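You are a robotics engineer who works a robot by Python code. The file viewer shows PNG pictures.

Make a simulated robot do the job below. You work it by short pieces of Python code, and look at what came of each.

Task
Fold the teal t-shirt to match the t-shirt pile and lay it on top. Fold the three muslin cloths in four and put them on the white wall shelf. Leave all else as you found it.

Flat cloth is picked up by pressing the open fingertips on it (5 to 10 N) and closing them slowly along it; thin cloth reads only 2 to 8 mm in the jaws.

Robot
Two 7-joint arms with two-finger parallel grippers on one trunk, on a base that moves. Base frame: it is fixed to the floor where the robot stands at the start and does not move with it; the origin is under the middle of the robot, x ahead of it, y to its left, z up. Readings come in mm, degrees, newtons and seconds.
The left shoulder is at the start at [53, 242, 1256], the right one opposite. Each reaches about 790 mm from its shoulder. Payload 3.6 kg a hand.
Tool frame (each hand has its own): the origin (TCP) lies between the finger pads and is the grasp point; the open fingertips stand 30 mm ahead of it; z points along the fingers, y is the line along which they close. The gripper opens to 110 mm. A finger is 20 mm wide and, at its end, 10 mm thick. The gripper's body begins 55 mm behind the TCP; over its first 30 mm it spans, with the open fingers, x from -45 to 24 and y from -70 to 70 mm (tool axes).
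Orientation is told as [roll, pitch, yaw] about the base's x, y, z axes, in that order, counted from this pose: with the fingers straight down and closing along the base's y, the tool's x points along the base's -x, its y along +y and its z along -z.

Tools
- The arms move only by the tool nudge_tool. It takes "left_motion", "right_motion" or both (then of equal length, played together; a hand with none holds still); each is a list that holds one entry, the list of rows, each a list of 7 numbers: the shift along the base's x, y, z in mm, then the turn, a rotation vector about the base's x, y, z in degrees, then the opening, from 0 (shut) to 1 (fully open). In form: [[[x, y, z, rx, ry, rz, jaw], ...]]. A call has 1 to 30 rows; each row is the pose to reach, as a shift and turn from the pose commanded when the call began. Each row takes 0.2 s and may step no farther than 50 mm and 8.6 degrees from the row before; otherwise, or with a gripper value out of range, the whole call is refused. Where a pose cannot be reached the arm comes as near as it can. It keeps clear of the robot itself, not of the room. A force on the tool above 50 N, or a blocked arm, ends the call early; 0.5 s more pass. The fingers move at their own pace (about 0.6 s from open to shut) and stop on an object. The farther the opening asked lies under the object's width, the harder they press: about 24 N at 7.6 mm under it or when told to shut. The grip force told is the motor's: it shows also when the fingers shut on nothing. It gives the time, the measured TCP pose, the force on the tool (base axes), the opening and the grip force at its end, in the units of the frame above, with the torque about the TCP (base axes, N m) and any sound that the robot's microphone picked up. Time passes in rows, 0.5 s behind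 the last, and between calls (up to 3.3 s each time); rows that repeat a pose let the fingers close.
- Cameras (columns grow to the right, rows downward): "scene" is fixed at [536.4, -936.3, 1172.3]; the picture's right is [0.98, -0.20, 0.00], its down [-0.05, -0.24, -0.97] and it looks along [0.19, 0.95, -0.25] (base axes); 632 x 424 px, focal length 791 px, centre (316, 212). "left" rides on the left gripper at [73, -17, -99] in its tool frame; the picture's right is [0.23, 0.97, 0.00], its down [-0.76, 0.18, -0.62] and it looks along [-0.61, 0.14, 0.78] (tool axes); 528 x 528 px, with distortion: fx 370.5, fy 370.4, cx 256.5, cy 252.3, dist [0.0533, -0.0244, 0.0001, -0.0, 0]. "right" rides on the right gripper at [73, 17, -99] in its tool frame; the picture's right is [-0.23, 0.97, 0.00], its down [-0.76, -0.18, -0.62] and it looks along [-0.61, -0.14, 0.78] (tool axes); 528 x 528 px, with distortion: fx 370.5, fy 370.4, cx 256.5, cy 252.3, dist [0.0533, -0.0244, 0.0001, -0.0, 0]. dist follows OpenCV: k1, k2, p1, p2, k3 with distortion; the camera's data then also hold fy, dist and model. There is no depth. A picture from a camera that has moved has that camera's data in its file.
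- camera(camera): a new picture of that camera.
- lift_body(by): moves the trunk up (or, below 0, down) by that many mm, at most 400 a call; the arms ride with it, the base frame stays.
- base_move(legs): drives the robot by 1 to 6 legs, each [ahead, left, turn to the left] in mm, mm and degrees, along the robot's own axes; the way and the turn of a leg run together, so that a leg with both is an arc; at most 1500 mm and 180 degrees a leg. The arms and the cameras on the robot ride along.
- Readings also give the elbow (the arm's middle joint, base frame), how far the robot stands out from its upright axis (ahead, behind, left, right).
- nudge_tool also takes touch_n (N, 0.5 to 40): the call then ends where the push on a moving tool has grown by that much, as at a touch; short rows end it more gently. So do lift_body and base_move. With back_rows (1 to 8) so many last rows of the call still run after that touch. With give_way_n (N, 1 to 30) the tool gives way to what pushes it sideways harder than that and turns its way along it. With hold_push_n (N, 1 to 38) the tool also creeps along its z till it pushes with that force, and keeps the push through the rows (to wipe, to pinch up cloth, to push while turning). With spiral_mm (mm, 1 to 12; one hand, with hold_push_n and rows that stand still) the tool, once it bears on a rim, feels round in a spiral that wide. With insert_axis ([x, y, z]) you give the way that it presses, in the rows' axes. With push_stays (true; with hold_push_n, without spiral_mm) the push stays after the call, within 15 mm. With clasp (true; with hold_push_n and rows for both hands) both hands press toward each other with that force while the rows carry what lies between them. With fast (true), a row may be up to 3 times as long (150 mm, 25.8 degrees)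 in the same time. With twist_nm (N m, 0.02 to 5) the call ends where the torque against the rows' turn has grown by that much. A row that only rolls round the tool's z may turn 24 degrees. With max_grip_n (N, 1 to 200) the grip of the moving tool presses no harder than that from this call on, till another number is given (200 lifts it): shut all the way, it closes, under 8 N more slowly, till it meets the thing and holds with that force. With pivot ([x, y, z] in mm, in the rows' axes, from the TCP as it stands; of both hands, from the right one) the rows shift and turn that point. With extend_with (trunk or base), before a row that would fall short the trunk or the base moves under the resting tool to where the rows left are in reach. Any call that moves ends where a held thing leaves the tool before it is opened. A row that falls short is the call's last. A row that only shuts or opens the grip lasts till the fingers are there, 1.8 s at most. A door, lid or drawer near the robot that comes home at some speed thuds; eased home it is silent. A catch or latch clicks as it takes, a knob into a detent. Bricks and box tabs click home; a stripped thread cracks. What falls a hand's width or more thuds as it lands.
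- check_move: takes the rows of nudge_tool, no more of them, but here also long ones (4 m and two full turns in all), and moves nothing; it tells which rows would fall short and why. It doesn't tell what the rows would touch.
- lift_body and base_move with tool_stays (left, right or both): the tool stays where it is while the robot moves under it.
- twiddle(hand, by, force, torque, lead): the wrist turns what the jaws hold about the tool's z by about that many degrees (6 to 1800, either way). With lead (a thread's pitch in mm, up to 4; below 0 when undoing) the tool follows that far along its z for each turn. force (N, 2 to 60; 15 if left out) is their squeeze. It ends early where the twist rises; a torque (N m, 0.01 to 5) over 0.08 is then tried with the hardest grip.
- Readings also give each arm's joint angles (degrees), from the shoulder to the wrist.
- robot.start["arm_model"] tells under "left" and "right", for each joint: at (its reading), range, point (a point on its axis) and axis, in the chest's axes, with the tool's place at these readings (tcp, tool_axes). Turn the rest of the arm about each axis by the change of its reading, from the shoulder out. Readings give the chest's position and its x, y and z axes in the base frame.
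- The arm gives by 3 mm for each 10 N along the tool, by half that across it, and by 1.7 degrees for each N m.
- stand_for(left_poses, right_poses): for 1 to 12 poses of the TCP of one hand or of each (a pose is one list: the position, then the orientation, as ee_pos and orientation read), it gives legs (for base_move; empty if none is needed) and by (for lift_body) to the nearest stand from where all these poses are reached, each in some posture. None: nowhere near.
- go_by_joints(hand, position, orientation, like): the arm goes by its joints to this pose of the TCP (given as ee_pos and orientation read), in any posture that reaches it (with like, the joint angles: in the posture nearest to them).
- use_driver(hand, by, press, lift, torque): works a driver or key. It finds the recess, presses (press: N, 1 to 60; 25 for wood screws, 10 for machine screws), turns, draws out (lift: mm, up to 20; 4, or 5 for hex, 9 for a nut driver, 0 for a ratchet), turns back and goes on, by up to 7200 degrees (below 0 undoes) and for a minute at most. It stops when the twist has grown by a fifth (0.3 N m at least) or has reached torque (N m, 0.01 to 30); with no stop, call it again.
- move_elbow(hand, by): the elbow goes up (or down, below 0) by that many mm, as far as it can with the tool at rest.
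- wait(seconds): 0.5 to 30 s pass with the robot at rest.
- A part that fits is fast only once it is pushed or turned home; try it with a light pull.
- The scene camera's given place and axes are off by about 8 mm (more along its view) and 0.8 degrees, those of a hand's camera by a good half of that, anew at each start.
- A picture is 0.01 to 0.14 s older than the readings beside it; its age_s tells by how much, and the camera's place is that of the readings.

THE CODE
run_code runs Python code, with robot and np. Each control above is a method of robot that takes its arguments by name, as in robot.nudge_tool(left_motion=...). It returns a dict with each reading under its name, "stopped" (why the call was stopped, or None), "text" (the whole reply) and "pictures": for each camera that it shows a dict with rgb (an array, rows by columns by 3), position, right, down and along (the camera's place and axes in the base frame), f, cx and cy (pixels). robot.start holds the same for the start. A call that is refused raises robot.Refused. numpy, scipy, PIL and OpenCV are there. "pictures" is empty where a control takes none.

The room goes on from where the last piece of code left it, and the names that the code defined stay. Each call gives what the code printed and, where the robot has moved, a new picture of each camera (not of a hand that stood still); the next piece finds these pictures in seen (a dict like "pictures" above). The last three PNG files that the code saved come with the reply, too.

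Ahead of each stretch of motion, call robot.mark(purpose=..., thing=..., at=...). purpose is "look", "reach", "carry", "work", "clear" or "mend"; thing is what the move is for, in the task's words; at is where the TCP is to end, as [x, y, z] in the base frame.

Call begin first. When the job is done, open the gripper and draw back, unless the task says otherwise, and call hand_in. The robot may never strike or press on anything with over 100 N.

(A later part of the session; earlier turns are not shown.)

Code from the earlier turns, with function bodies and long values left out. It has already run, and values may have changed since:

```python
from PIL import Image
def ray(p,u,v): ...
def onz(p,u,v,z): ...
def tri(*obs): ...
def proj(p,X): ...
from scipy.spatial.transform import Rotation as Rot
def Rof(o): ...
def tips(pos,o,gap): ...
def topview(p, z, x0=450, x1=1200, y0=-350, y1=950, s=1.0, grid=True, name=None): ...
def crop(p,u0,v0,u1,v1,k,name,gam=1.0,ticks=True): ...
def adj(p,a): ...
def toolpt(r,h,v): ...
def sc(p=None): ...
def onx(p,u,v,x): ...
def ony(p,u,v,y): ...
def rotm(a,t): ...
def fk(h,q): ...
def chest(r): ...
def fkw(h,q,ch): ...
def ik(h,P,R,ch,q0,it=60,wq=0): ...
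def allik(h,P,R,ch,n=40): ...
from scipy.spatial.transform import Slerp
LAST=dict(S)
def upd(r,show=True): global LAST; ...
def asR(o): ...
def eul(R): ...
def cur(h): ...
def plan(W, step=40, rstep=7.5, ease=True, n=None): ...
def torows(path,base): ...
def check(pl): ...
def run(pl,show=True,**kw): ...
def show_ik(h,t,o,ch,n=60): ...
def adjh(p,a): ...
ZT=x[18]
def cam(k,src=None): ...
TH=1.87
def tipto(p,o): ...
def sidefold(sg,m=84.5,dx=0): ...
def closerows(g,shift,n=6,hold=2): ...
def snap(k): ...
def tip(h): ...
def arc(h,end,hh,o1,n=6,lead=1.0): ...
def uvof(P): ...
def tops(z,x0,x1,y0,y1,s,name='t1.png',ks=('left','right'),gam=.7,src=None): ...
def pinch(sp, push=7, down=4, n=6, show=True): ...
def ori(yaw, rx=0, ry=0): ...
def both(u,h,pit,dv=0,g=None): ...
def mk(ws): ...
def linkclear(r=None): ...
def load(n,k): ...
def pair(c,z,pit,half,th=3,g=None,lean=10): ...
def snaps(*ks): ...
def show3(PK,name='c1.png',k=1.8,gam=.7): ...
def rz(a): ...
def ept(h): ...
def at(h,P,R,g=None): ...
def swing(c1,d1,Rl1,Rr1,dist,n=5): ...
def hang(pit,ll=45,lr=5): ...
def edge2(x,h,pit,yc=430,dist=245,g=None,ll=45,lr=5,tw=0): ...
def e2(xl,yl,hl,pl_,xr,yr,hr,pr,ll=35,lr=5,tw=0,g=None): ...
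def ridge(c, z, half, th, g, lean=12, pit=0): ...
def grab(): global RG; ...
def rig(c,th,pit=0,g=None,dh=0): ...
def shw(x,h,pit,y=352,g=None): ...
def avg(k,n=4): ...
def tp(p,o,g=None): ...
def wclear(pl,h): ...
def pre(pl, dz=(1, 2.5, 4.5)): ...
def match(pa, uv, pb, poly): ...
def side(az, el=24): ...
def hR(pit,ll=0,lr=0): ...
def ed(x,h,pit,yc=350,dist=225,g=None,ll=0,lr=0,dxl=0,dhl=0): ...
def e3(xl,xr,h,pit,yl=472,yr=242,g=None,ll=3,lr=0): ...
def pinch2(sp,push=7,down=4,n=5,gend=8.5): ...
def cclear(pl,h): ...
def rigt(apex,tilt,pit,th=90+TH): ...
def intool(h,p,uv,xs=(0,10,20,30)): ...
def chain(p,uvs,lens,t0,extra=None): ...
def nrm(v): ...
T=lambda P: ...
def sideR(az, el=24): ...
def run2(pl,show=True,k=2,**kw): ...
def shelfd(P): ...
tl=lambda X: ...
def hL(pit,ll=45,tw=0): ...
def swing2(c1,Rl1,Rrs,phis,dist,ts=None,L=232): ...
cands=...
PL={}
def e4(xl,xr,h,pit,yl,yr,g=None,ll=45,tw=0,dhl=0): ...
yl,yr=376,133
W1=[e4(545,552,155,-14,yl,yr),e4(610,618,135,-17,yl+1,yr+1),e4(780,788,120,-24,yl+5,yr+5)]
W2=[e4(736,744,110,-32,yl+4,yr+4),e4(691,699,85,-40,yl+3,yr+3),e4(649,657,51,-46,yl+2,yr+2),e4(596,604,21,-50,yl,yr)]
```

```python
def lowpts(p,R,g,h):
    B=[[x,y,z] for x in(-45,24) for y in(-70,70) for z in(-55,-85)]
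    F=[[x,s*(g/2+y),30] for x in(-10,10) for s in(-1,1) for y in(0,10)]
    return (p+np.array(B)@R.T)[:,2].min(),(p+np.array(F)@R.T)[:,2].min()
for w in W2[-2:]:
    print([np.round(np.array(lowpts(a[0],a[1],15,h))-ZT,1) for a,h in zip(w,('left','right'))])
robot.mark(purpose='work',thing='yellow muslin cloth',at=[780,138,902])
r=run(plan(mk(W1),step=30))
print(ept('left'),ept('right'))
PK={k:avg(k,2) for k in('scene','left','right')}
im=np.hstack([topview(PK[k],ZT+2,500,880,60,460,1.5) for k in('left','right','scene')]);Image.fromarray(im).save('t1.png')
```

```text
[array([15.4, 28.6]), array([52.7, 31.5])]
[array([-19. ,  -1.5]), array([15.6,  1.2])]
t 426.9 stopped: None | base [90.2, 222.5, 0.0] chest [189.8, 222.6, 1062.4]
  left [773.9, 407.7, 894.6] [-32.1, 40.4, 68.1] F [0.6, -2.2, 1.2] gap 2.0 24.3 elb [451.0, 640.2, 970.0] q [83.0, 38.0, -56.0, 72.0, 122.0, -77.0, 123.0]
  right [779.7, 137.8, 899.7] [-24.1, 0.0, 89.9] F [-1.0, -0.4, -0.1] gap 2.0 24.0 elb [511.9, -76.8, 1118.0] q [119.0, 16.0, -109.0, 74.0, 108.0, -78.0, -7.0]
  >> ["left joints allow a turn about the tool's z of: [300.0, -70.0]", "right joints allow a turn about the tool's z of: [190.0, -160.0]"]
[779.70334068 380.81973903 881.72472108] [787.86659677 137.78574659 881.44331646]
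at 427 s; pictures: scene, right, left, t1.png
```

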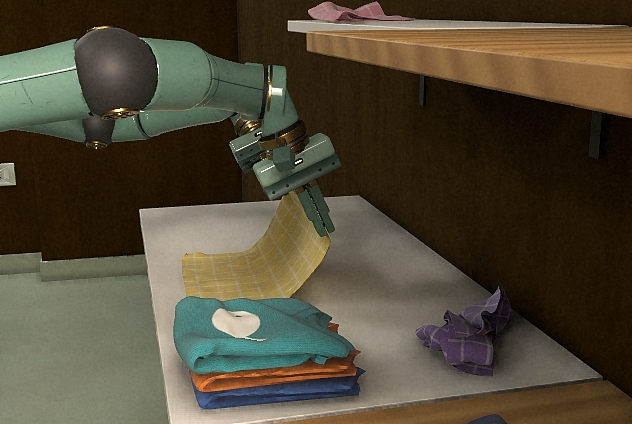

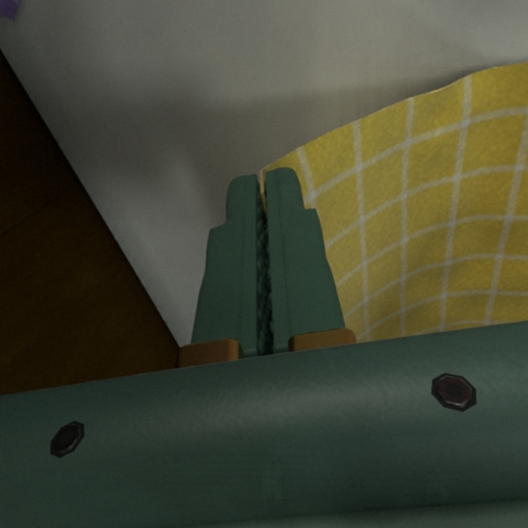

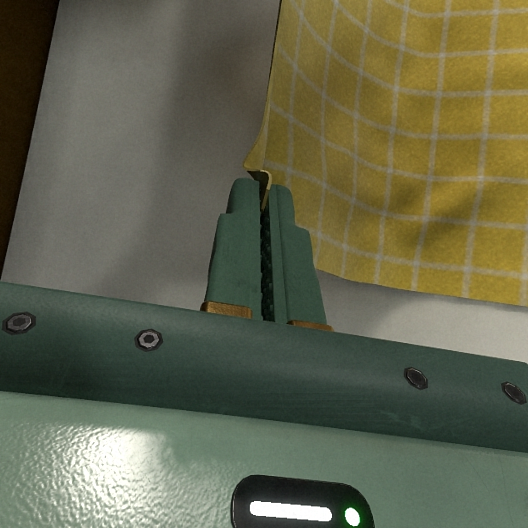

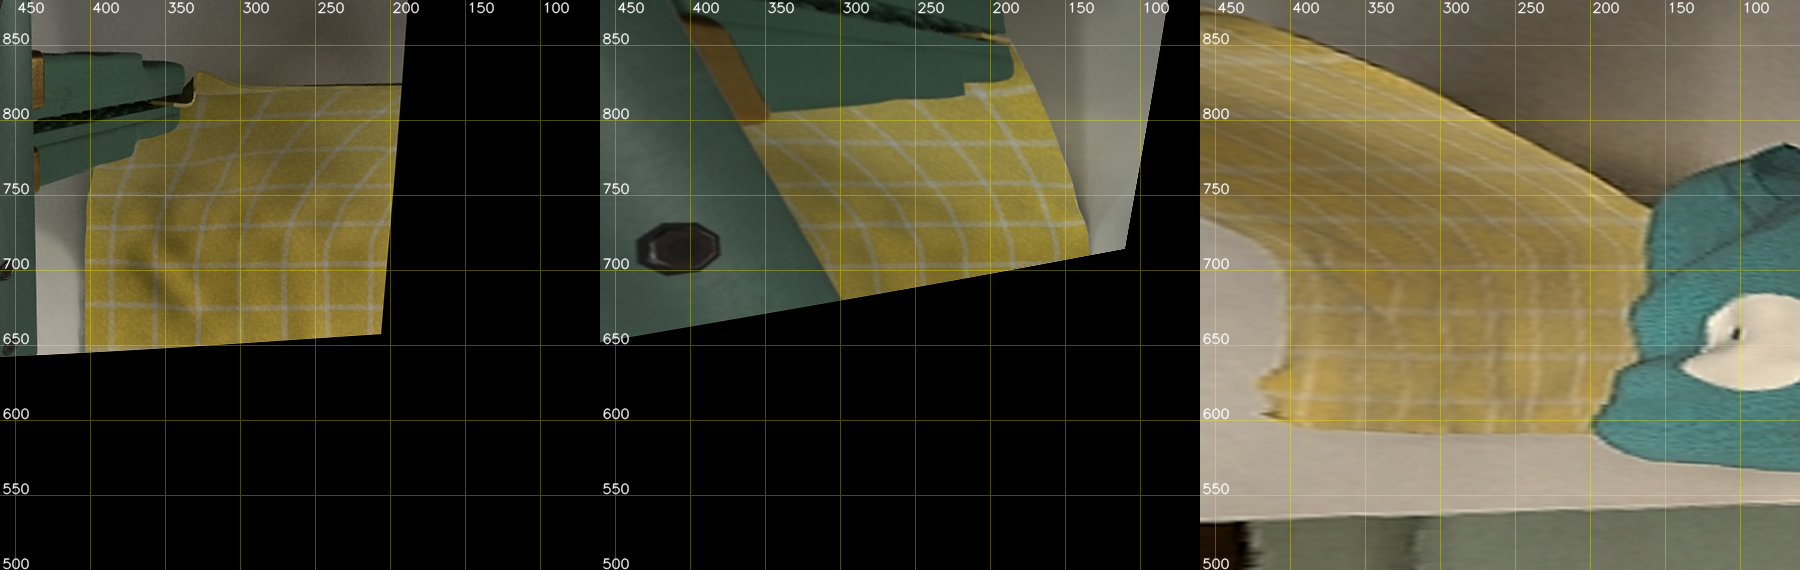

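```python
for ll in(45,35,25):
    for pit in(-50,-42,-35,-28):
        w=at('left',[592,384,ZT+22],hL(pit,ll));print(ll,pit,np.round(np.array(lowpts(w[0],w[1],15,'left'))-ZT,1),end=' | ')
    print()
crop(PK['left'],200,100,400,300,4,'c1.png',.8);crop(PK['right'],200,100,400,300,4,'c2.png',.8);crop(PK['scene'],160,180,350,320,6,'c3.png',.8);
```

```text
45 -50 [-18.   -0.5] | 45 -42 [-9.1 -0.2] | 45 -35 [-0.8  0.4] | 45 -28 [7.9 1.3] | 
35 -50 [-7.3  1.1] | 35 -42 [3.3 1.6] | 35 -35 [12.8  2.4] | 35 -28 [22.5  3.4] | 
25 -50 [2.6 2.9] | 25 -42 [14.8  3.6] | 25 -35 [25.5  4.6] | 25 -28 [36.2  5.9] |
at 427 s; pictures: c1.png, c2.png, c3.png
```

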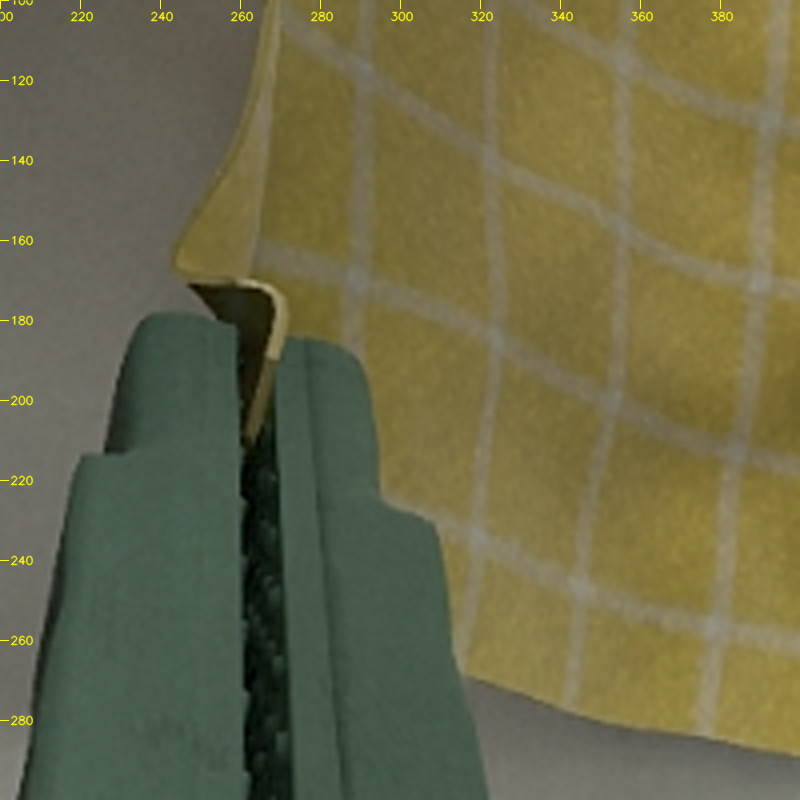

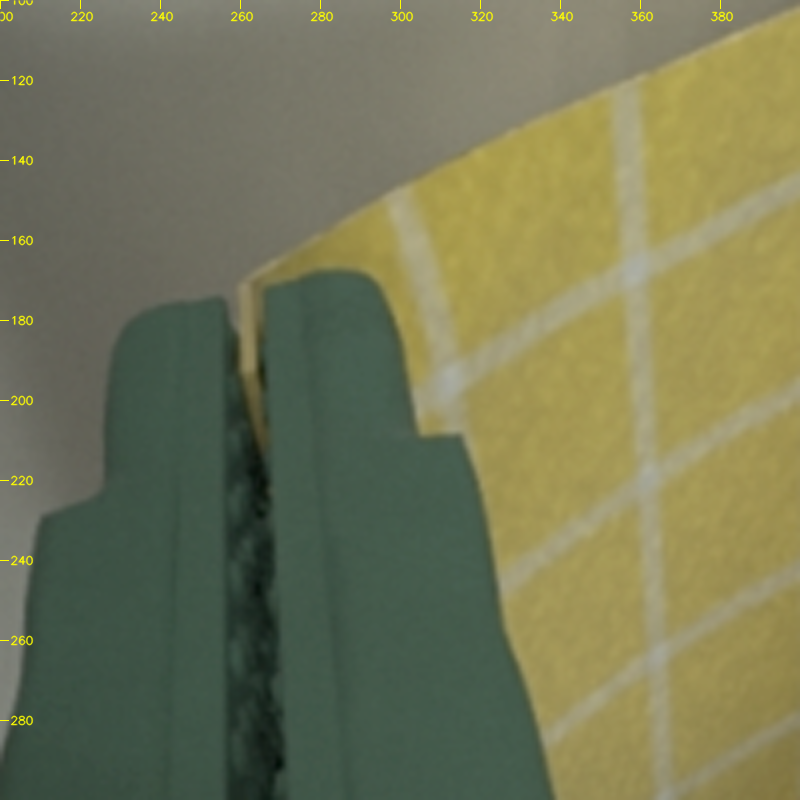

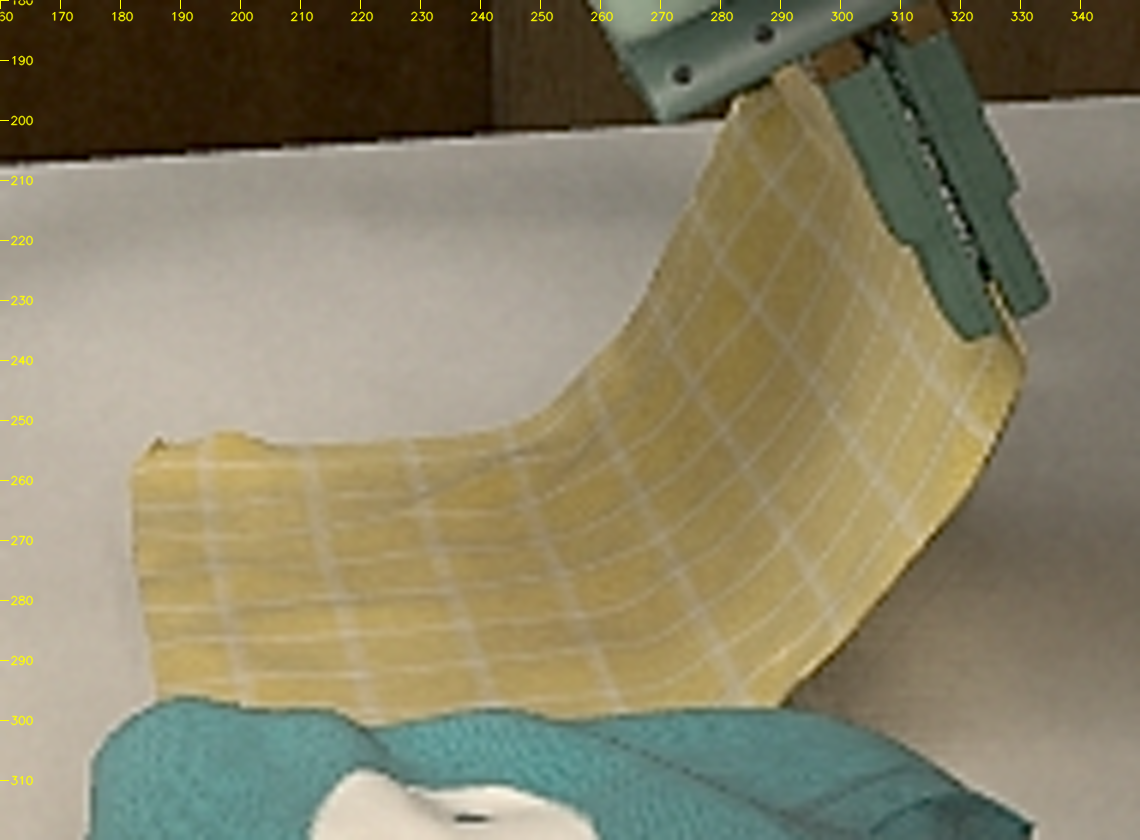

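```python
def e5(xl,xr,hl,hr,pl_,pr,yl,yr,ll,g=None):
    return at('left',[xl,yl,ZT+hl],hL(pl_,ll),g),at('right',[xr,yr,ZT+hr],ori(90,0,pr),g)
yl,yr=384,141
W2=[e5(736,744,110,110,-27,-32,yl-1,yr-1,43),e5(690,698,85,85,-30,-40,yl,yr,40),e5(647,655,52,51,-32,-46,yl,yr,38),e5(592,600,24,22,-34,-50,yl,yr,36)]
pl=plan(mk(W2),step=24)
print([np.round(np.min([lowpts(p,R,15,h) for p,R,g in pl[h]],0)-ZT,1) for h in pl])
if check(pl):
    robot.mark(purpose='work',thing='yellow muslin cloth',at=W2[-1][1][0].round().tolist())
    r=run(pl)
    print(ept('left'),ept('right'))
    PK={k:avg(k,2) for k in('scene','left','right')}
    im=np.hstack([topview(PK[k],ZT+4,520,800,80,440,1.7) for k in('left','right','scene')]);Image.fromarray(im).save('t1.png')
    crop(PK['scene'],160,200,320,320,7,'c3.png',.8);
```

```text
[array([14.9,  4.3]), array([16.6,  2.2])]
11 rows: every row is in reach
t 429.6 stopped: None | base [90.2, 222.5, 0.0] chest [189.3, 222.7, 1063.4]
  left [582.3, 408.5, 802.7] [-39.5, 29.2, 67.7] F [0.7, -1.8, 1.0] gap 2.0 24.5 elb [310.1, 739.8, 950.9] q [55.0, 66.0, -58.0, 127.0, 76.0, -48.0, 147.0]
  right [585.2, 141.6, 798.1] [-50.1, 0.2, 90.5] F [-0.8, -0.6, 0.0] gap 2.0 23.9 elb [514.1, -89.0, 1080.1] q [114.0, 18.0, -128.0, 129.0, 60.0, -104.0, 72.0]
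  >> ["left joints allow a turn about the tool's z of: [360.0, -20.0]", "right joints allow a turn about the tool's z of: [210.0, -260.0]"]
[592.24306444 384.13131258 787.55726104] [600.5431096  141.68911404 785.27108553]
at 430 s; pictures: scene, right, left, t1.png, c3.png
```

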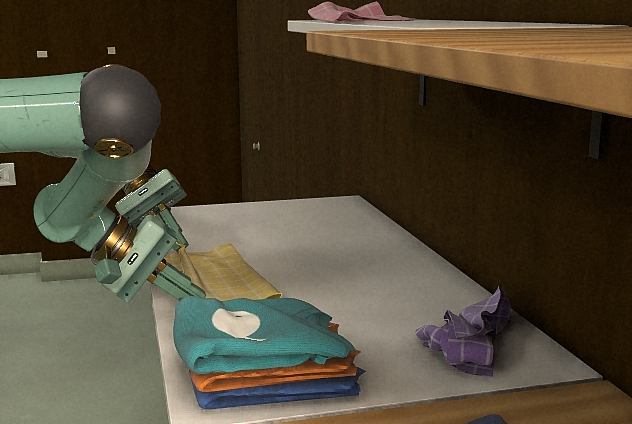

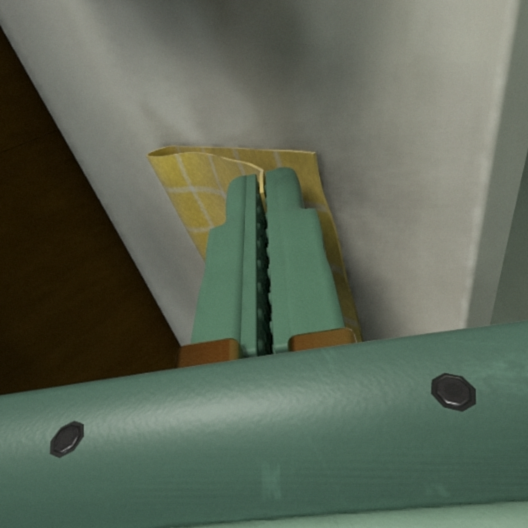

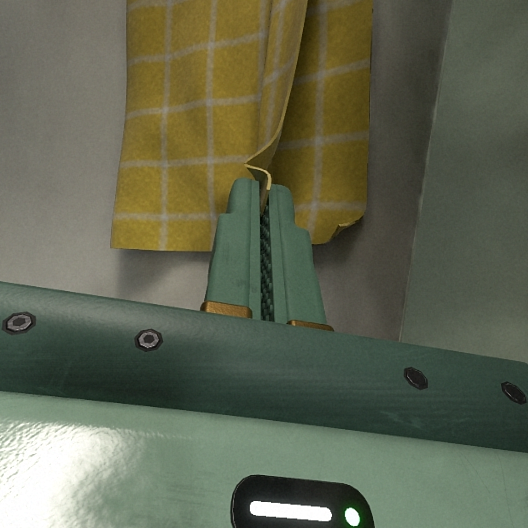

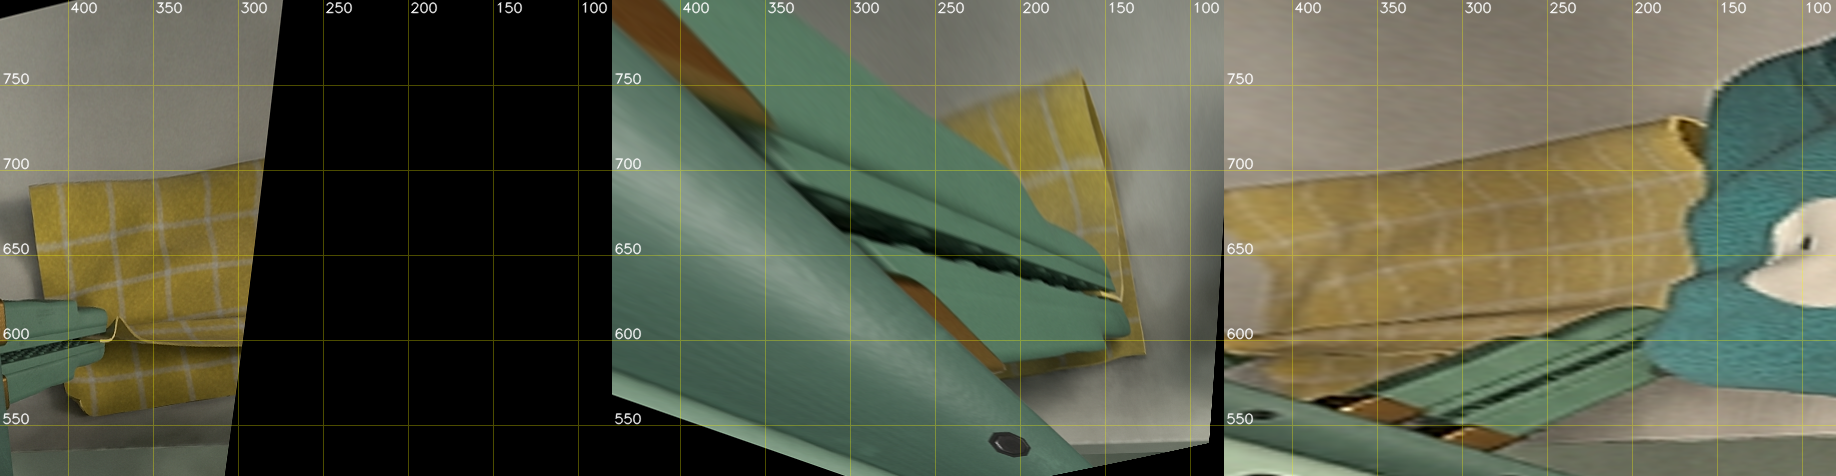

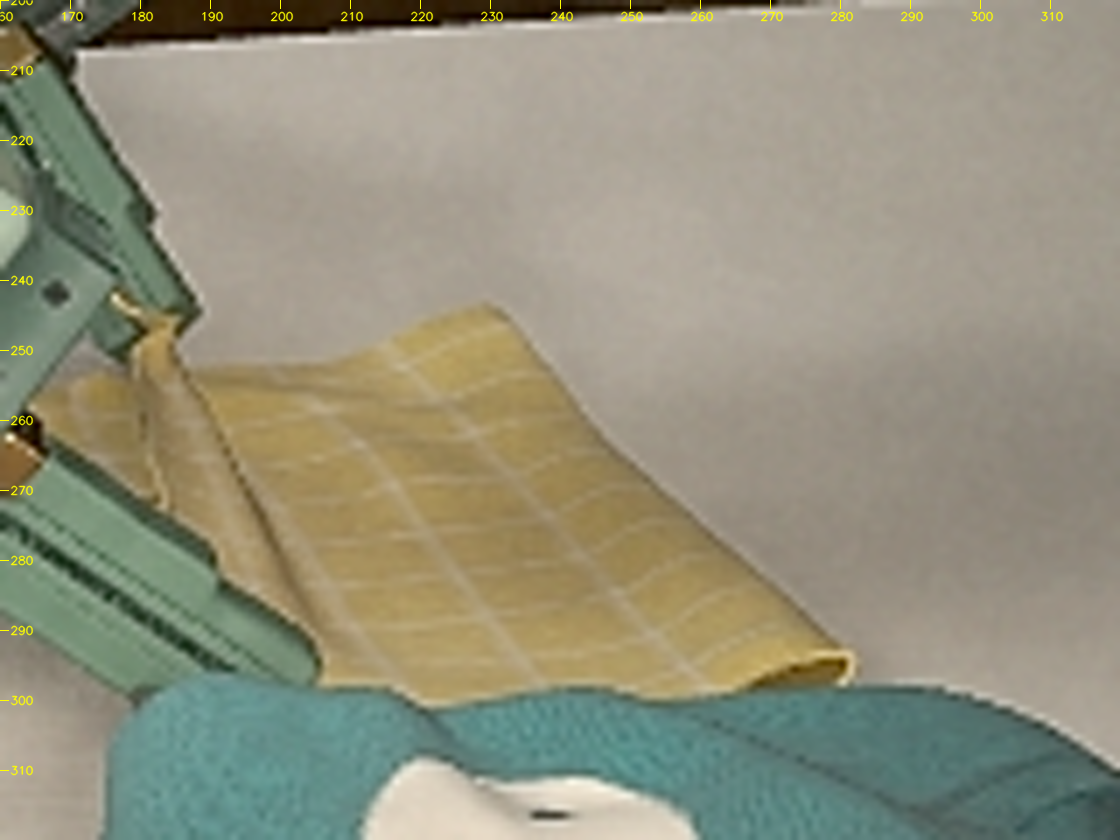

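```python
def tabclear(p,R,g):
    B=np.array([[x,y,z] for x in np.linspace(-45,24,4) for y in np.linspace(-70,70,15) for z in(-55,-85)])
    F=np.array([[x,s*(g/2+y),z] for x in(-10,10) for s in(-1,1) for y in(0,10) for z in(30,10,-10)])
    out=[]
    for Q in(B,F):
        W=p+Q@R.T;fx=538+(347-W[:,1])*np.tan(np.radians(TH));out.append(np.hypot(np.maximum(fx-W[:,0],0),np.maximum(W[:,2]-ZT,0)).min() if (W[:,2]>ZT).all() or True else 0)
    return np.round(out,1)
W=[e5(574,600,27,23,-38,-50,383,141,39),e5(556,599,24,22,-43,-50,380,140,42)]
pl=plan(mk(W),step=12)
print([np.min([tabclear(p,R,15) for p,R,g in pl[h]],0) for h in pl])
if check(pl):
    robot.mark(purpose='work',thing='yellow muslin cloth',at=W[-1][0][0].round().tolist())
    r=run(pl)
    print(ept('left'),ept('right'))
    PK={k:avg(k,2) for k in('scene','left','right')}
    im=np.hstack([topview(PK[k],ZT+4,520,800,80,440,1.7) for k in('left','right','scene')]);Image.fromarray(im).save('t1.png')
    crop(PK['scene'],140,200,300,320,7,'c3.png',.8);
```

```text
[array([24.9,  2.2]), array([46. ,  2.2])]
5 rows: every row is in reach
t 431.0 stopped: None | base [90.2, 222.5, 0.0] chest [189.2, 222.7, 1063.4]
  left [545.0, 405.7, 797.9] [-51.7, 29.4, 58.8] F [0.7, -1.1, 1.0] gap 2.0 24.6 elb [269.9, 754.0, 958.0] q [42.0, 72.0, -55.0, 133.0, 57.0, -28.0, 143.0]
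  right [583.6, 140.0, 797.5] [-49.9, 0.1, 89.5] F [-1.1, -1.0, -0.3] gap 2.0 24.2 elb [514.0, -89.0, 1079.0] q [113.0, 18.0, -128.0, 129.0, 61.0, -105.0, 73.0]
  >> ["left joints allow a turn about the tool's z of: [360.0, -40.0]", "right joints allow a turn about the tool's z of: [210.0, -260.0]"]
[555.83429991 379.65648958 786.65929226] [598.89764929 139.84401444 784.61754703]
at 431 s; pictures: scene, left, t1.png, c3.png
```

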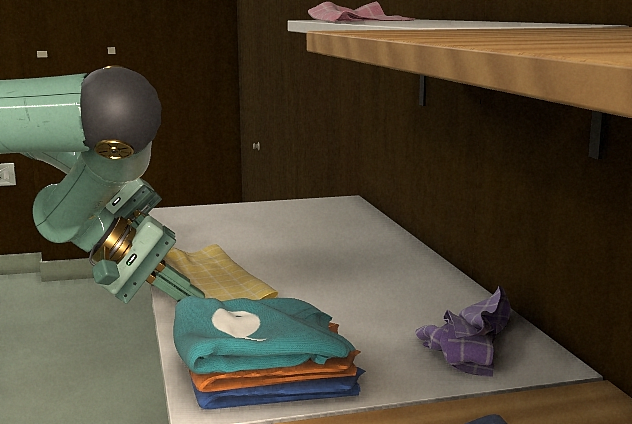

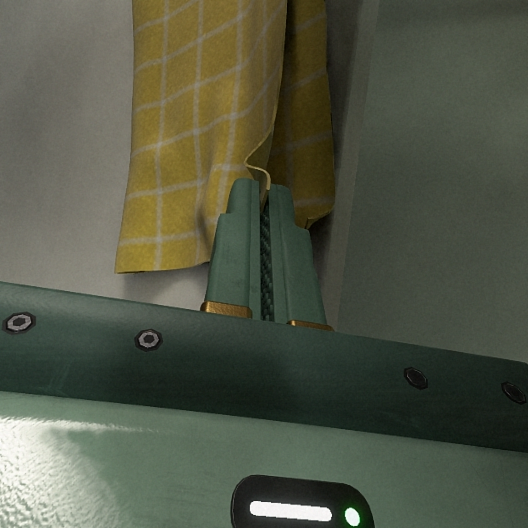

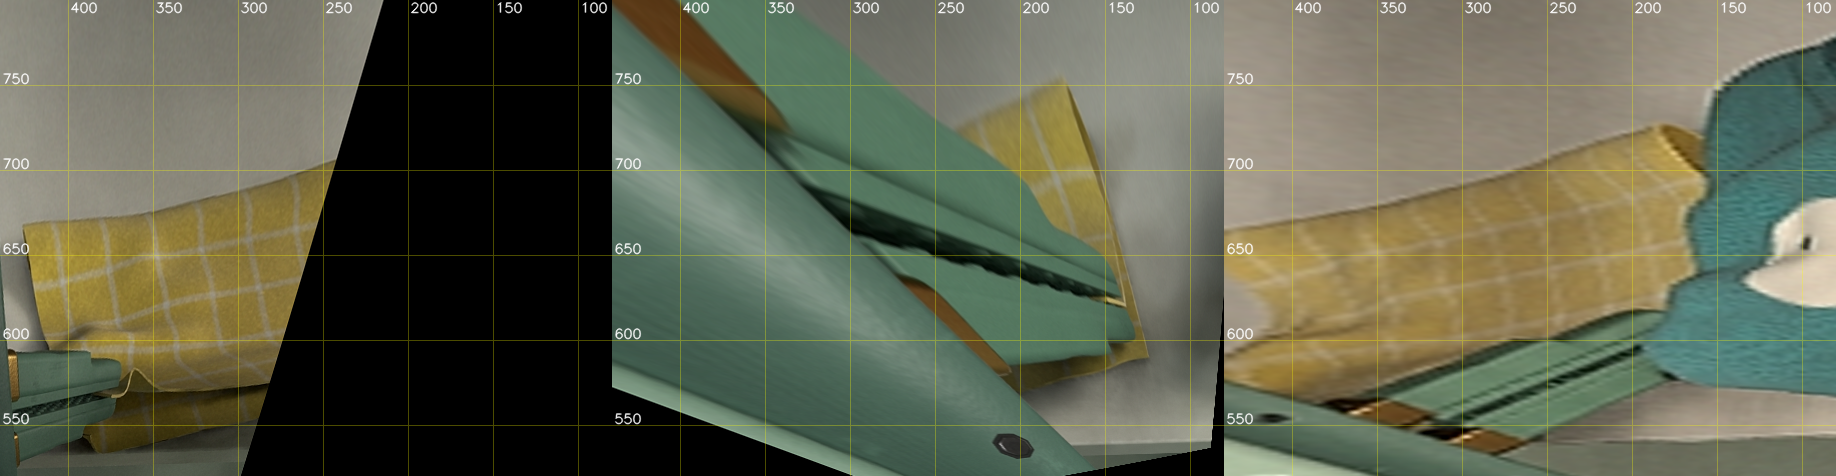

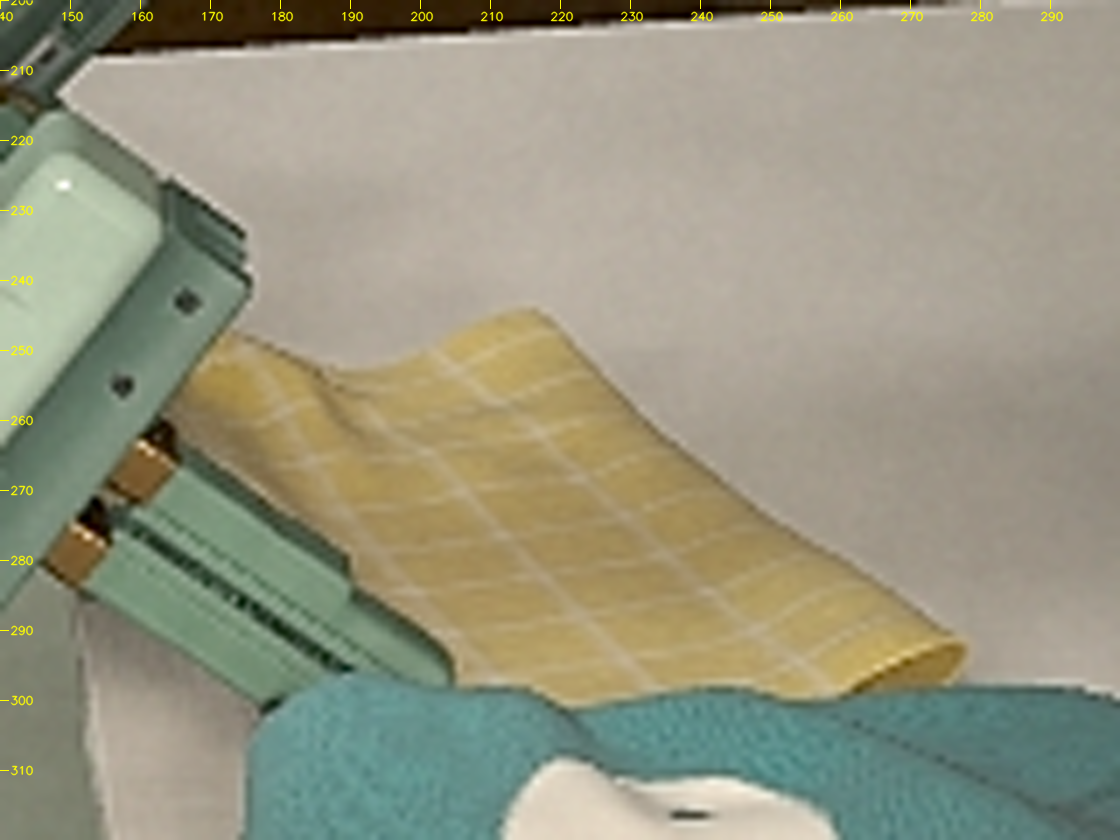

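```python
crop(PK['left'],100,0,380,300,3.5,'c1.png',.6);crop(PK['right'],120,120,400,380,3.5,'c2.png',.6);
print(PK['left']['position'],PK['right']['position'])
```

```text
[470.59973016 415.44492926 903.81482641] [506.97494131  72.56251347 843.32834322]
at 431 s; pictures: c1.png, c2.png
```

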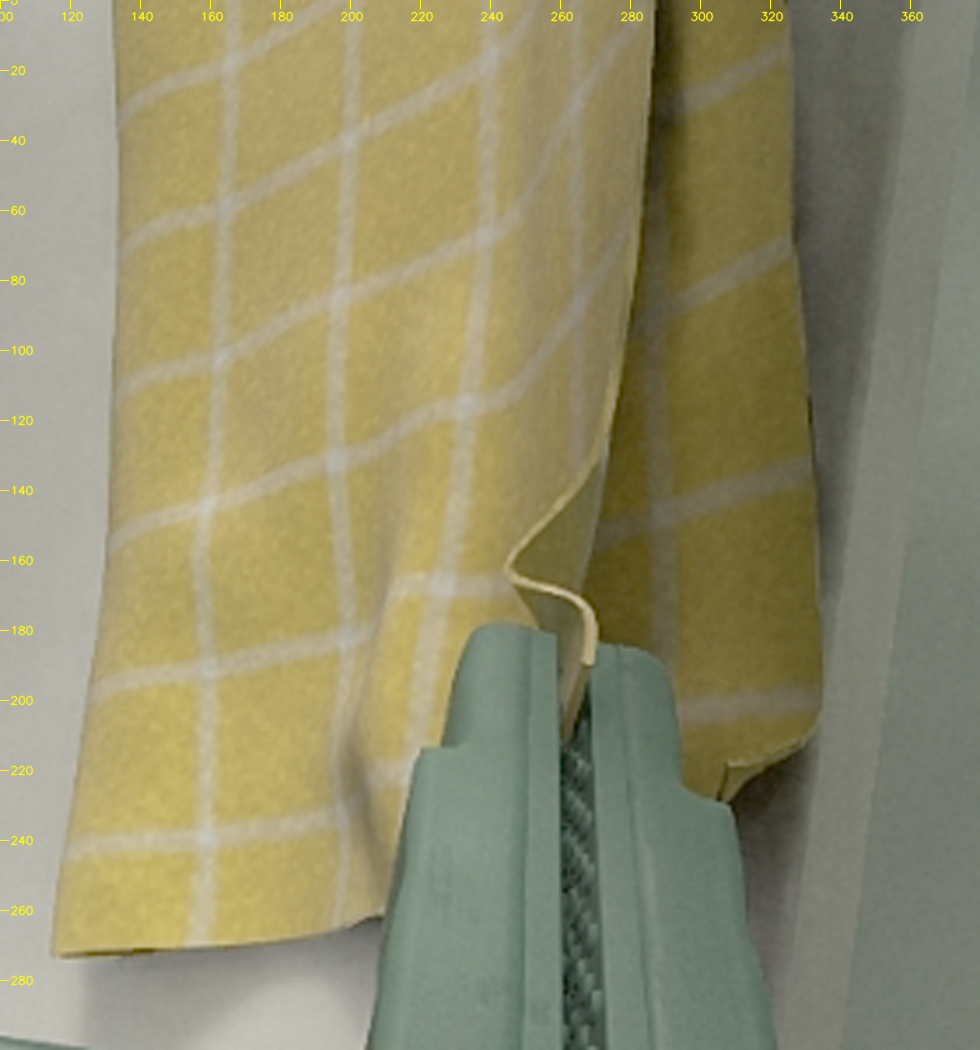

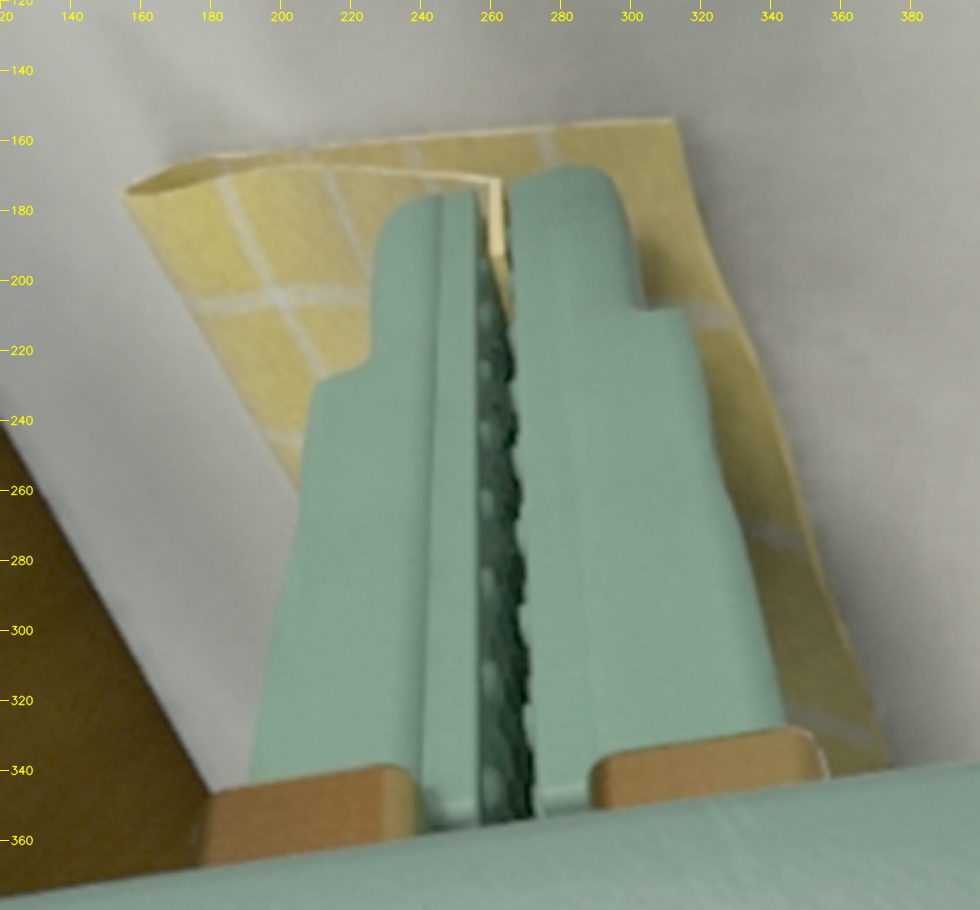

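```python
def ridgeM(c,z,half,th,g,lean=12,dl=0):
    # right hand at the far end (camera away), left at the near end (camera toward the robot)
    Z=rz(th);a=Z@ori(180,0,lean-dl);b=Z@ori(0,0,-lean-dl);d=Z@[half,0,0];c=np.r_[c,z]
    return (tipto(c-d,b),b,g),(tipto(c+d,a),a,g)
ch=chest(LAST)
for h in('left','right'):
    p,R,pts=fkw(h,LAST[h+'_joint angles'],ch);print(h,pts.round().tolist())
for dx in(0,70,145):
  for z in(ZT,ZT+60,ZT+280):
    w=ridgeM([660,150] if z<900 else [640,240],z,47,12,30)
    print(dx,z-ZT,[ (h,len(allik(h,a[0],a[1],(ch[0]+[dx,0,0],ch[1]),12))) for h,a in zip(('left','right'),w)],[round(np.linalg.norm(a[0]-190*a[1][:,2]-(fkw(h,LAST[h+'_joint angles'],ch)[2][1]+[dx,0,0]))) for h,a in zip(('left','right'),w)])
```

```text
left [[206.0, 396.0, 1058.0], [206.0, 464.0, 1058.0], [218.0, 554.0, 1032.0], [270.0, 755.0, 959.0], [340.0, 694.0, 930.0], [447.0, 532.0, 901.0], [475.0, 496.0, 872.0]]
right [[209.0, 49.0, 1058.0], [210.0, -19.0, 1058.0], [298.0, -46.0, 1069.0], [514.0, -89.0, 1079.0], [508.0, -10.0, 1023.0], [437.0, 141.0, 920.0], [479.0, 141.0, 885.0]]
0 0.0 [('left', 4), ('right', 4)] [500, 579]
0 60.0 [('left', 3), ('right', 3)] [494, 573]
0 279.9999999999999 [('left', 3), ('right', 0)] [466, 624]
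70 0.0 [('left', 4), ('right', 2)] [451, 514]
70 60.0 [('left', 5), ('right', 0)] [445, 508]
70 279.9999999999999 [('left', 5), ('right', 2)] [417, 566]
145 0.0 [('left', 4), ('right', 3)] [407, 446]
145 60.0 [('left', 3), ('right', 1)] [399, 439]
145 279.9999999999999 [('left', 2), ('right', 2)] [372, 509]
at 431 s; pictures: none, as the robot has not moved
```

```python
pl_,Rl_,_=cur('left');pr_,Rr_,_=cur('right')
hv=ridgeM([660-145,150],ZT+95,47,12,30)
def mid(Ra,Rb,t): return Slerp([0,1],Rot.from_matrix([Ra,Rb]))(t).as_matrix()
W={'left':[(pl_-2*Rl_[:,2],Rl_,14),(pl_-38*Rl_[:,2]+[-6,0,0],Rl_,18),([490,370,895],mid(Rl_,hv[0][1],.35),24),([462,250,900],mid(Rl_,hv[0][1],.75),30),hv[0]],
   'right':[(pr_-2*Rr_[:,2],Rr_,14),(pr_-38*Rr_[:,2]+[-6,0,0],Rr_,18),([555,145,880],mid(Rr_,hv[1][1],.45),24),([565,155,890],mid(Rr_,hv[1][1],.85),30),hv[1]]}
pl=plan(W,step=40,ease=False)
pl={h:[(cur(h)[0],cur(h)[1],14)]+v for h,v in pl.items()}
check(pl);print([np.min([tabclear(p,R,g) for p,R,g in pl[h]],0) for h in pl])
```

```text
19 rows: left hand would fall short: row 6, 7, 8, 9, 10, 11, 12, 13, 14, 15, 16, 17, 18 (row 6: joint 4 at its end (1 is at the shoulder); short by 17.0 mm and 4.0 degrees; the last pose is in reach with the trunk moved by -100.0 mm; with extend_with the robot looks for a place from which the rows are in reach)
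[array([29. ,  2.4]), array([46.2,  2.3])]
at 431 s; pictures: scene
```

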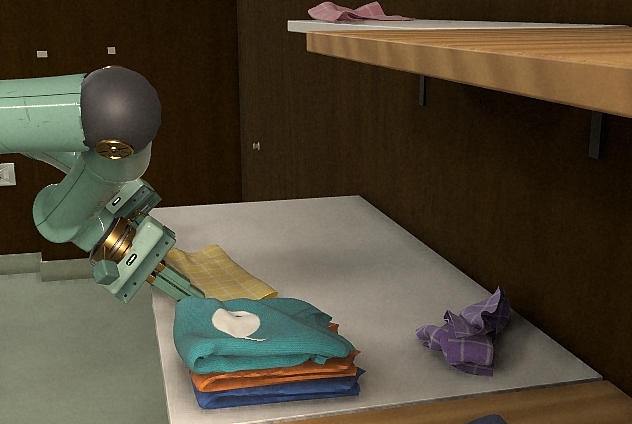

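```python
hv=ridgeM([658,150],ZT+75,47,12,30,dl=3)
W={'left':[(pl_-2*Rl_[:,2],Rl_,14),(pl_-26*Rl_[:,2]+[-6,0,2],mid(Rl_,hv[0][1],.06),18),([535,385,865],mid(Rl_,hv[0][1],.38),24),([560,270,885],mid(Rl_,hv[0][1],.75),30),hv[0]],
   'right':[(pr_-2*Rr_[:,2],Rr_,14),(pr_-32*Rr_[:,2]+[-4,0,0],mid(Rr_,hv[1][1],.04),18),([590,145,875],mid(Rr_,hv[1][1],.42),24),([670,155,885],mid(Rr_,hv[1][1],.85),30),hv[1]]}
pl=plan(W,step=40,ease=False)
pl={h:[(cur(h)[0],cur(h)[1],14)]+v for h,v in pl.items()}
ok=check(pl);print([np.min([tabclear(p,R,g) for p,R,g in pl[h]],0) for h in pl],wclear(pl,'right'),cclear(pl,'right'))
```

```text
19 rows: every row is in reach
[array([29. ,  2.4]), array([46.2,  2.3])] 47.0 141.0
at 431 s; pictures: scene
```

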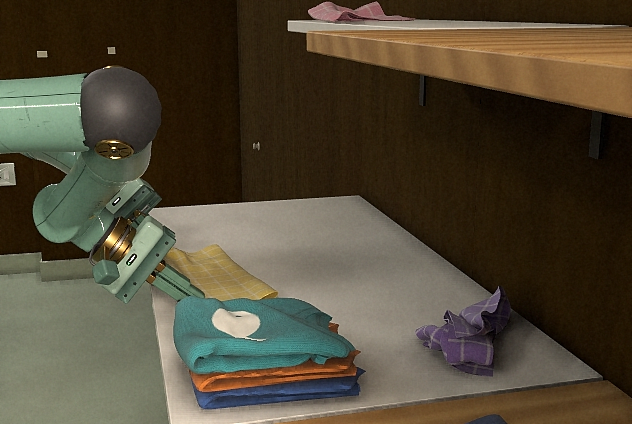

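```python
robot.mark(purpose='clear',thing='yellow muslin cloth',at=hv[1][0].round().tolist())
r=run(pl);print(linkclear())
PK={k:avg(k,2) for k in('scene','left','right')}
im=np.hstack([topview(PK[k],ZT+4,510,790,80,440,1.7) for k in('left','right','scene')]);Image.fromarray(im).save('t1.png')
crop(PK['scene'],140,200,300,320,7,'c3.png',.8);
```

```text
t 435.8 stopped: None | base [90.2, 222.5, 0.0] chest [189.4, 222.9, 1062.7]
  left [604.6, 139.1, 866.5] [0.4, -14.7, 12.0] F [-0.5, 0.0, 0.3] gap 29.0 0.1 elb [513.9, 413.0, 1028.0] q [100.0, -5.0, -84.0, 84.0, 110.0, -121.0, 139.0]
  right [709.0, 160.5, 867.7] [0.1, -9.4, -168.1] F [0.1, -0.4, 0.9] gap 29.0 0.0 elb [520.0, -18.1, 1100.0] q [116.0, 5.0, -112.0, 54.0, 149.0, -105.0, -114.0]
  >> ["left joints allow a turn about the tool's z of: [320.0, -40.0]", "right joints allow a turn about the tool's z of: [290.0, -90.0]"]
{'left': 207, 'right': 53}
at 436 s; pictures: scene, right, left, t1.png, c3.png
```

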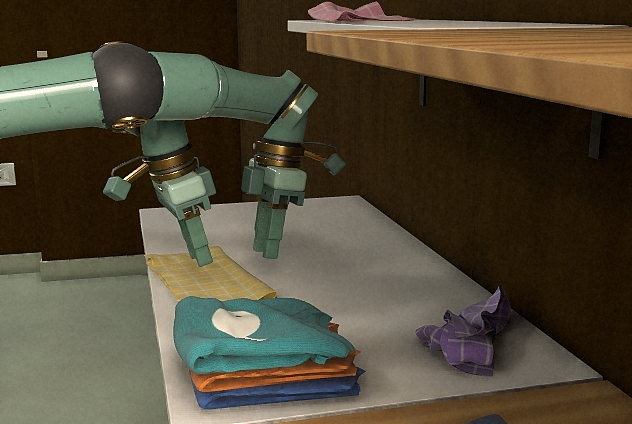

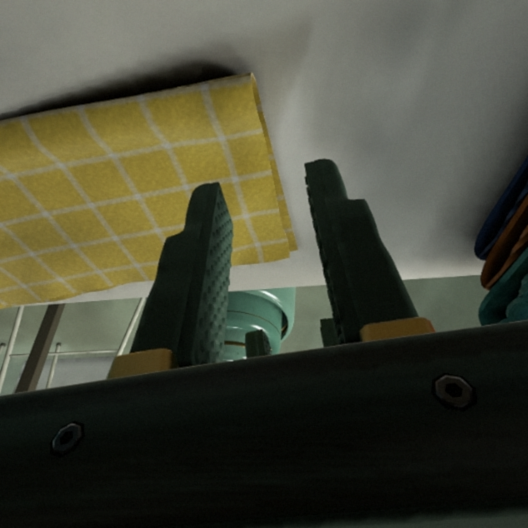

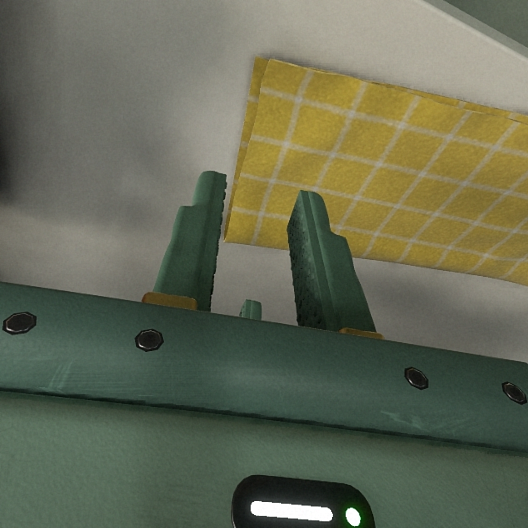

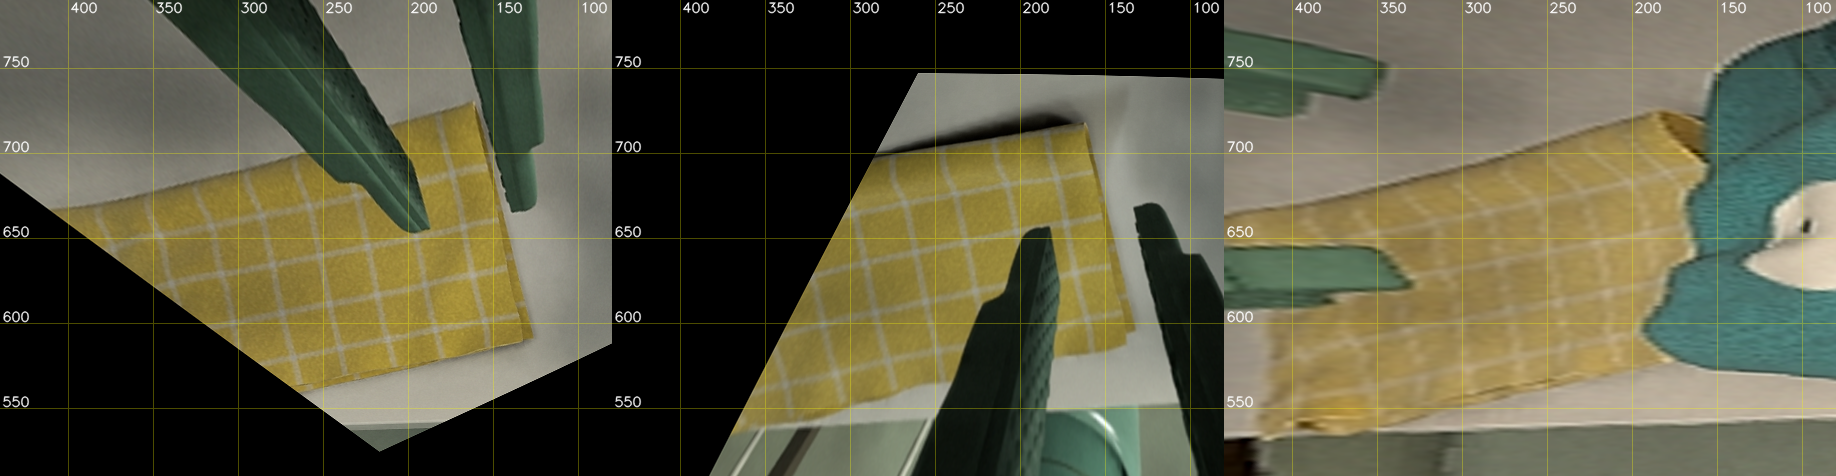

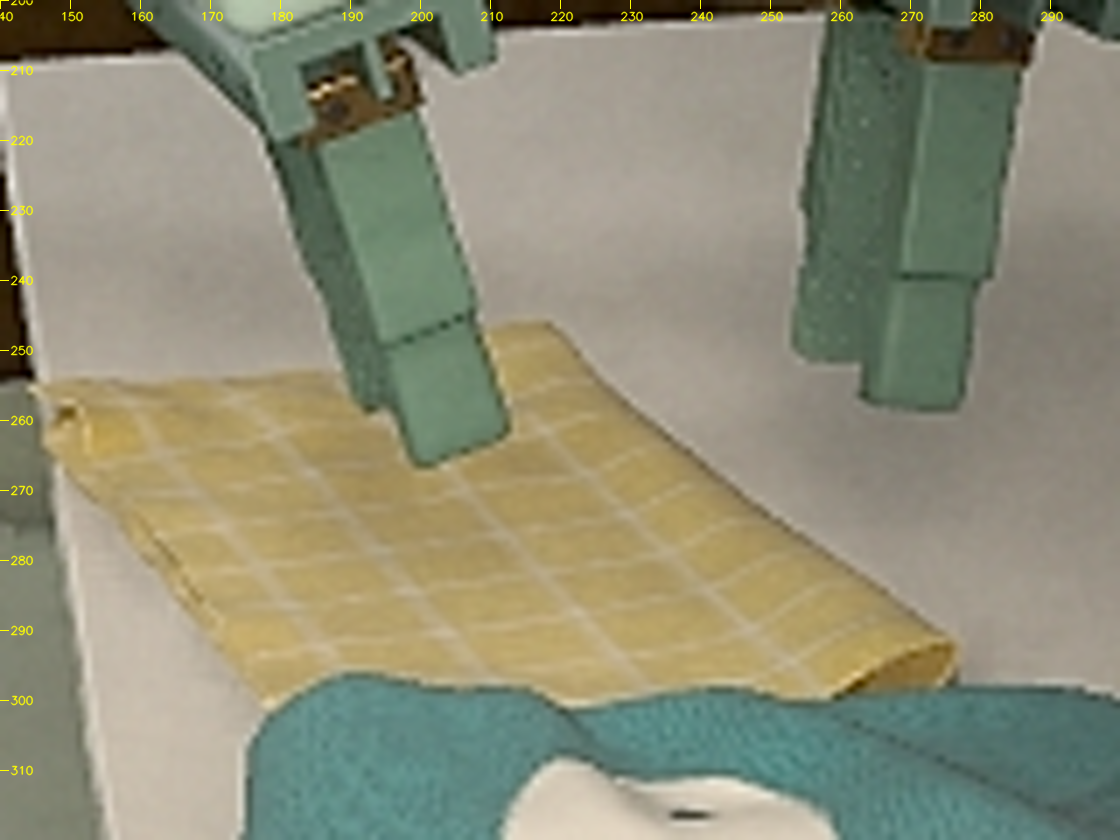

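```python
crop(PK['left'],200,40,360,260,4,'c1.png',.8);crop(PK['right'],180,50,340,280,4,'c2.png',.6)
El=[onz(PK['left'],u,v,ZT+1).round(1) for u,v in((256,57),(246,112),(237,163),(226,225))]
Er=[onz(PK['right'],u,v,ZT+1).round(1) for u,v in((297,249),(284,200),(272,150),(258,90))]
print(El,Er)
```

```text
[array([593. , 127.1, 763.8]), array([621.6, 134. , 763.8]), array([656. , 142.5, 763.8]), array([714.1, 156.8, 763.8])] [array([593.4, 132.3, 763.8]), array([639.6, 143.6, 763.8]), array([675.7, 151.8, 763.8]), array([708.9, 159.3, 763.8])]
at 436 s; pictures: c1.png, c2.png
```

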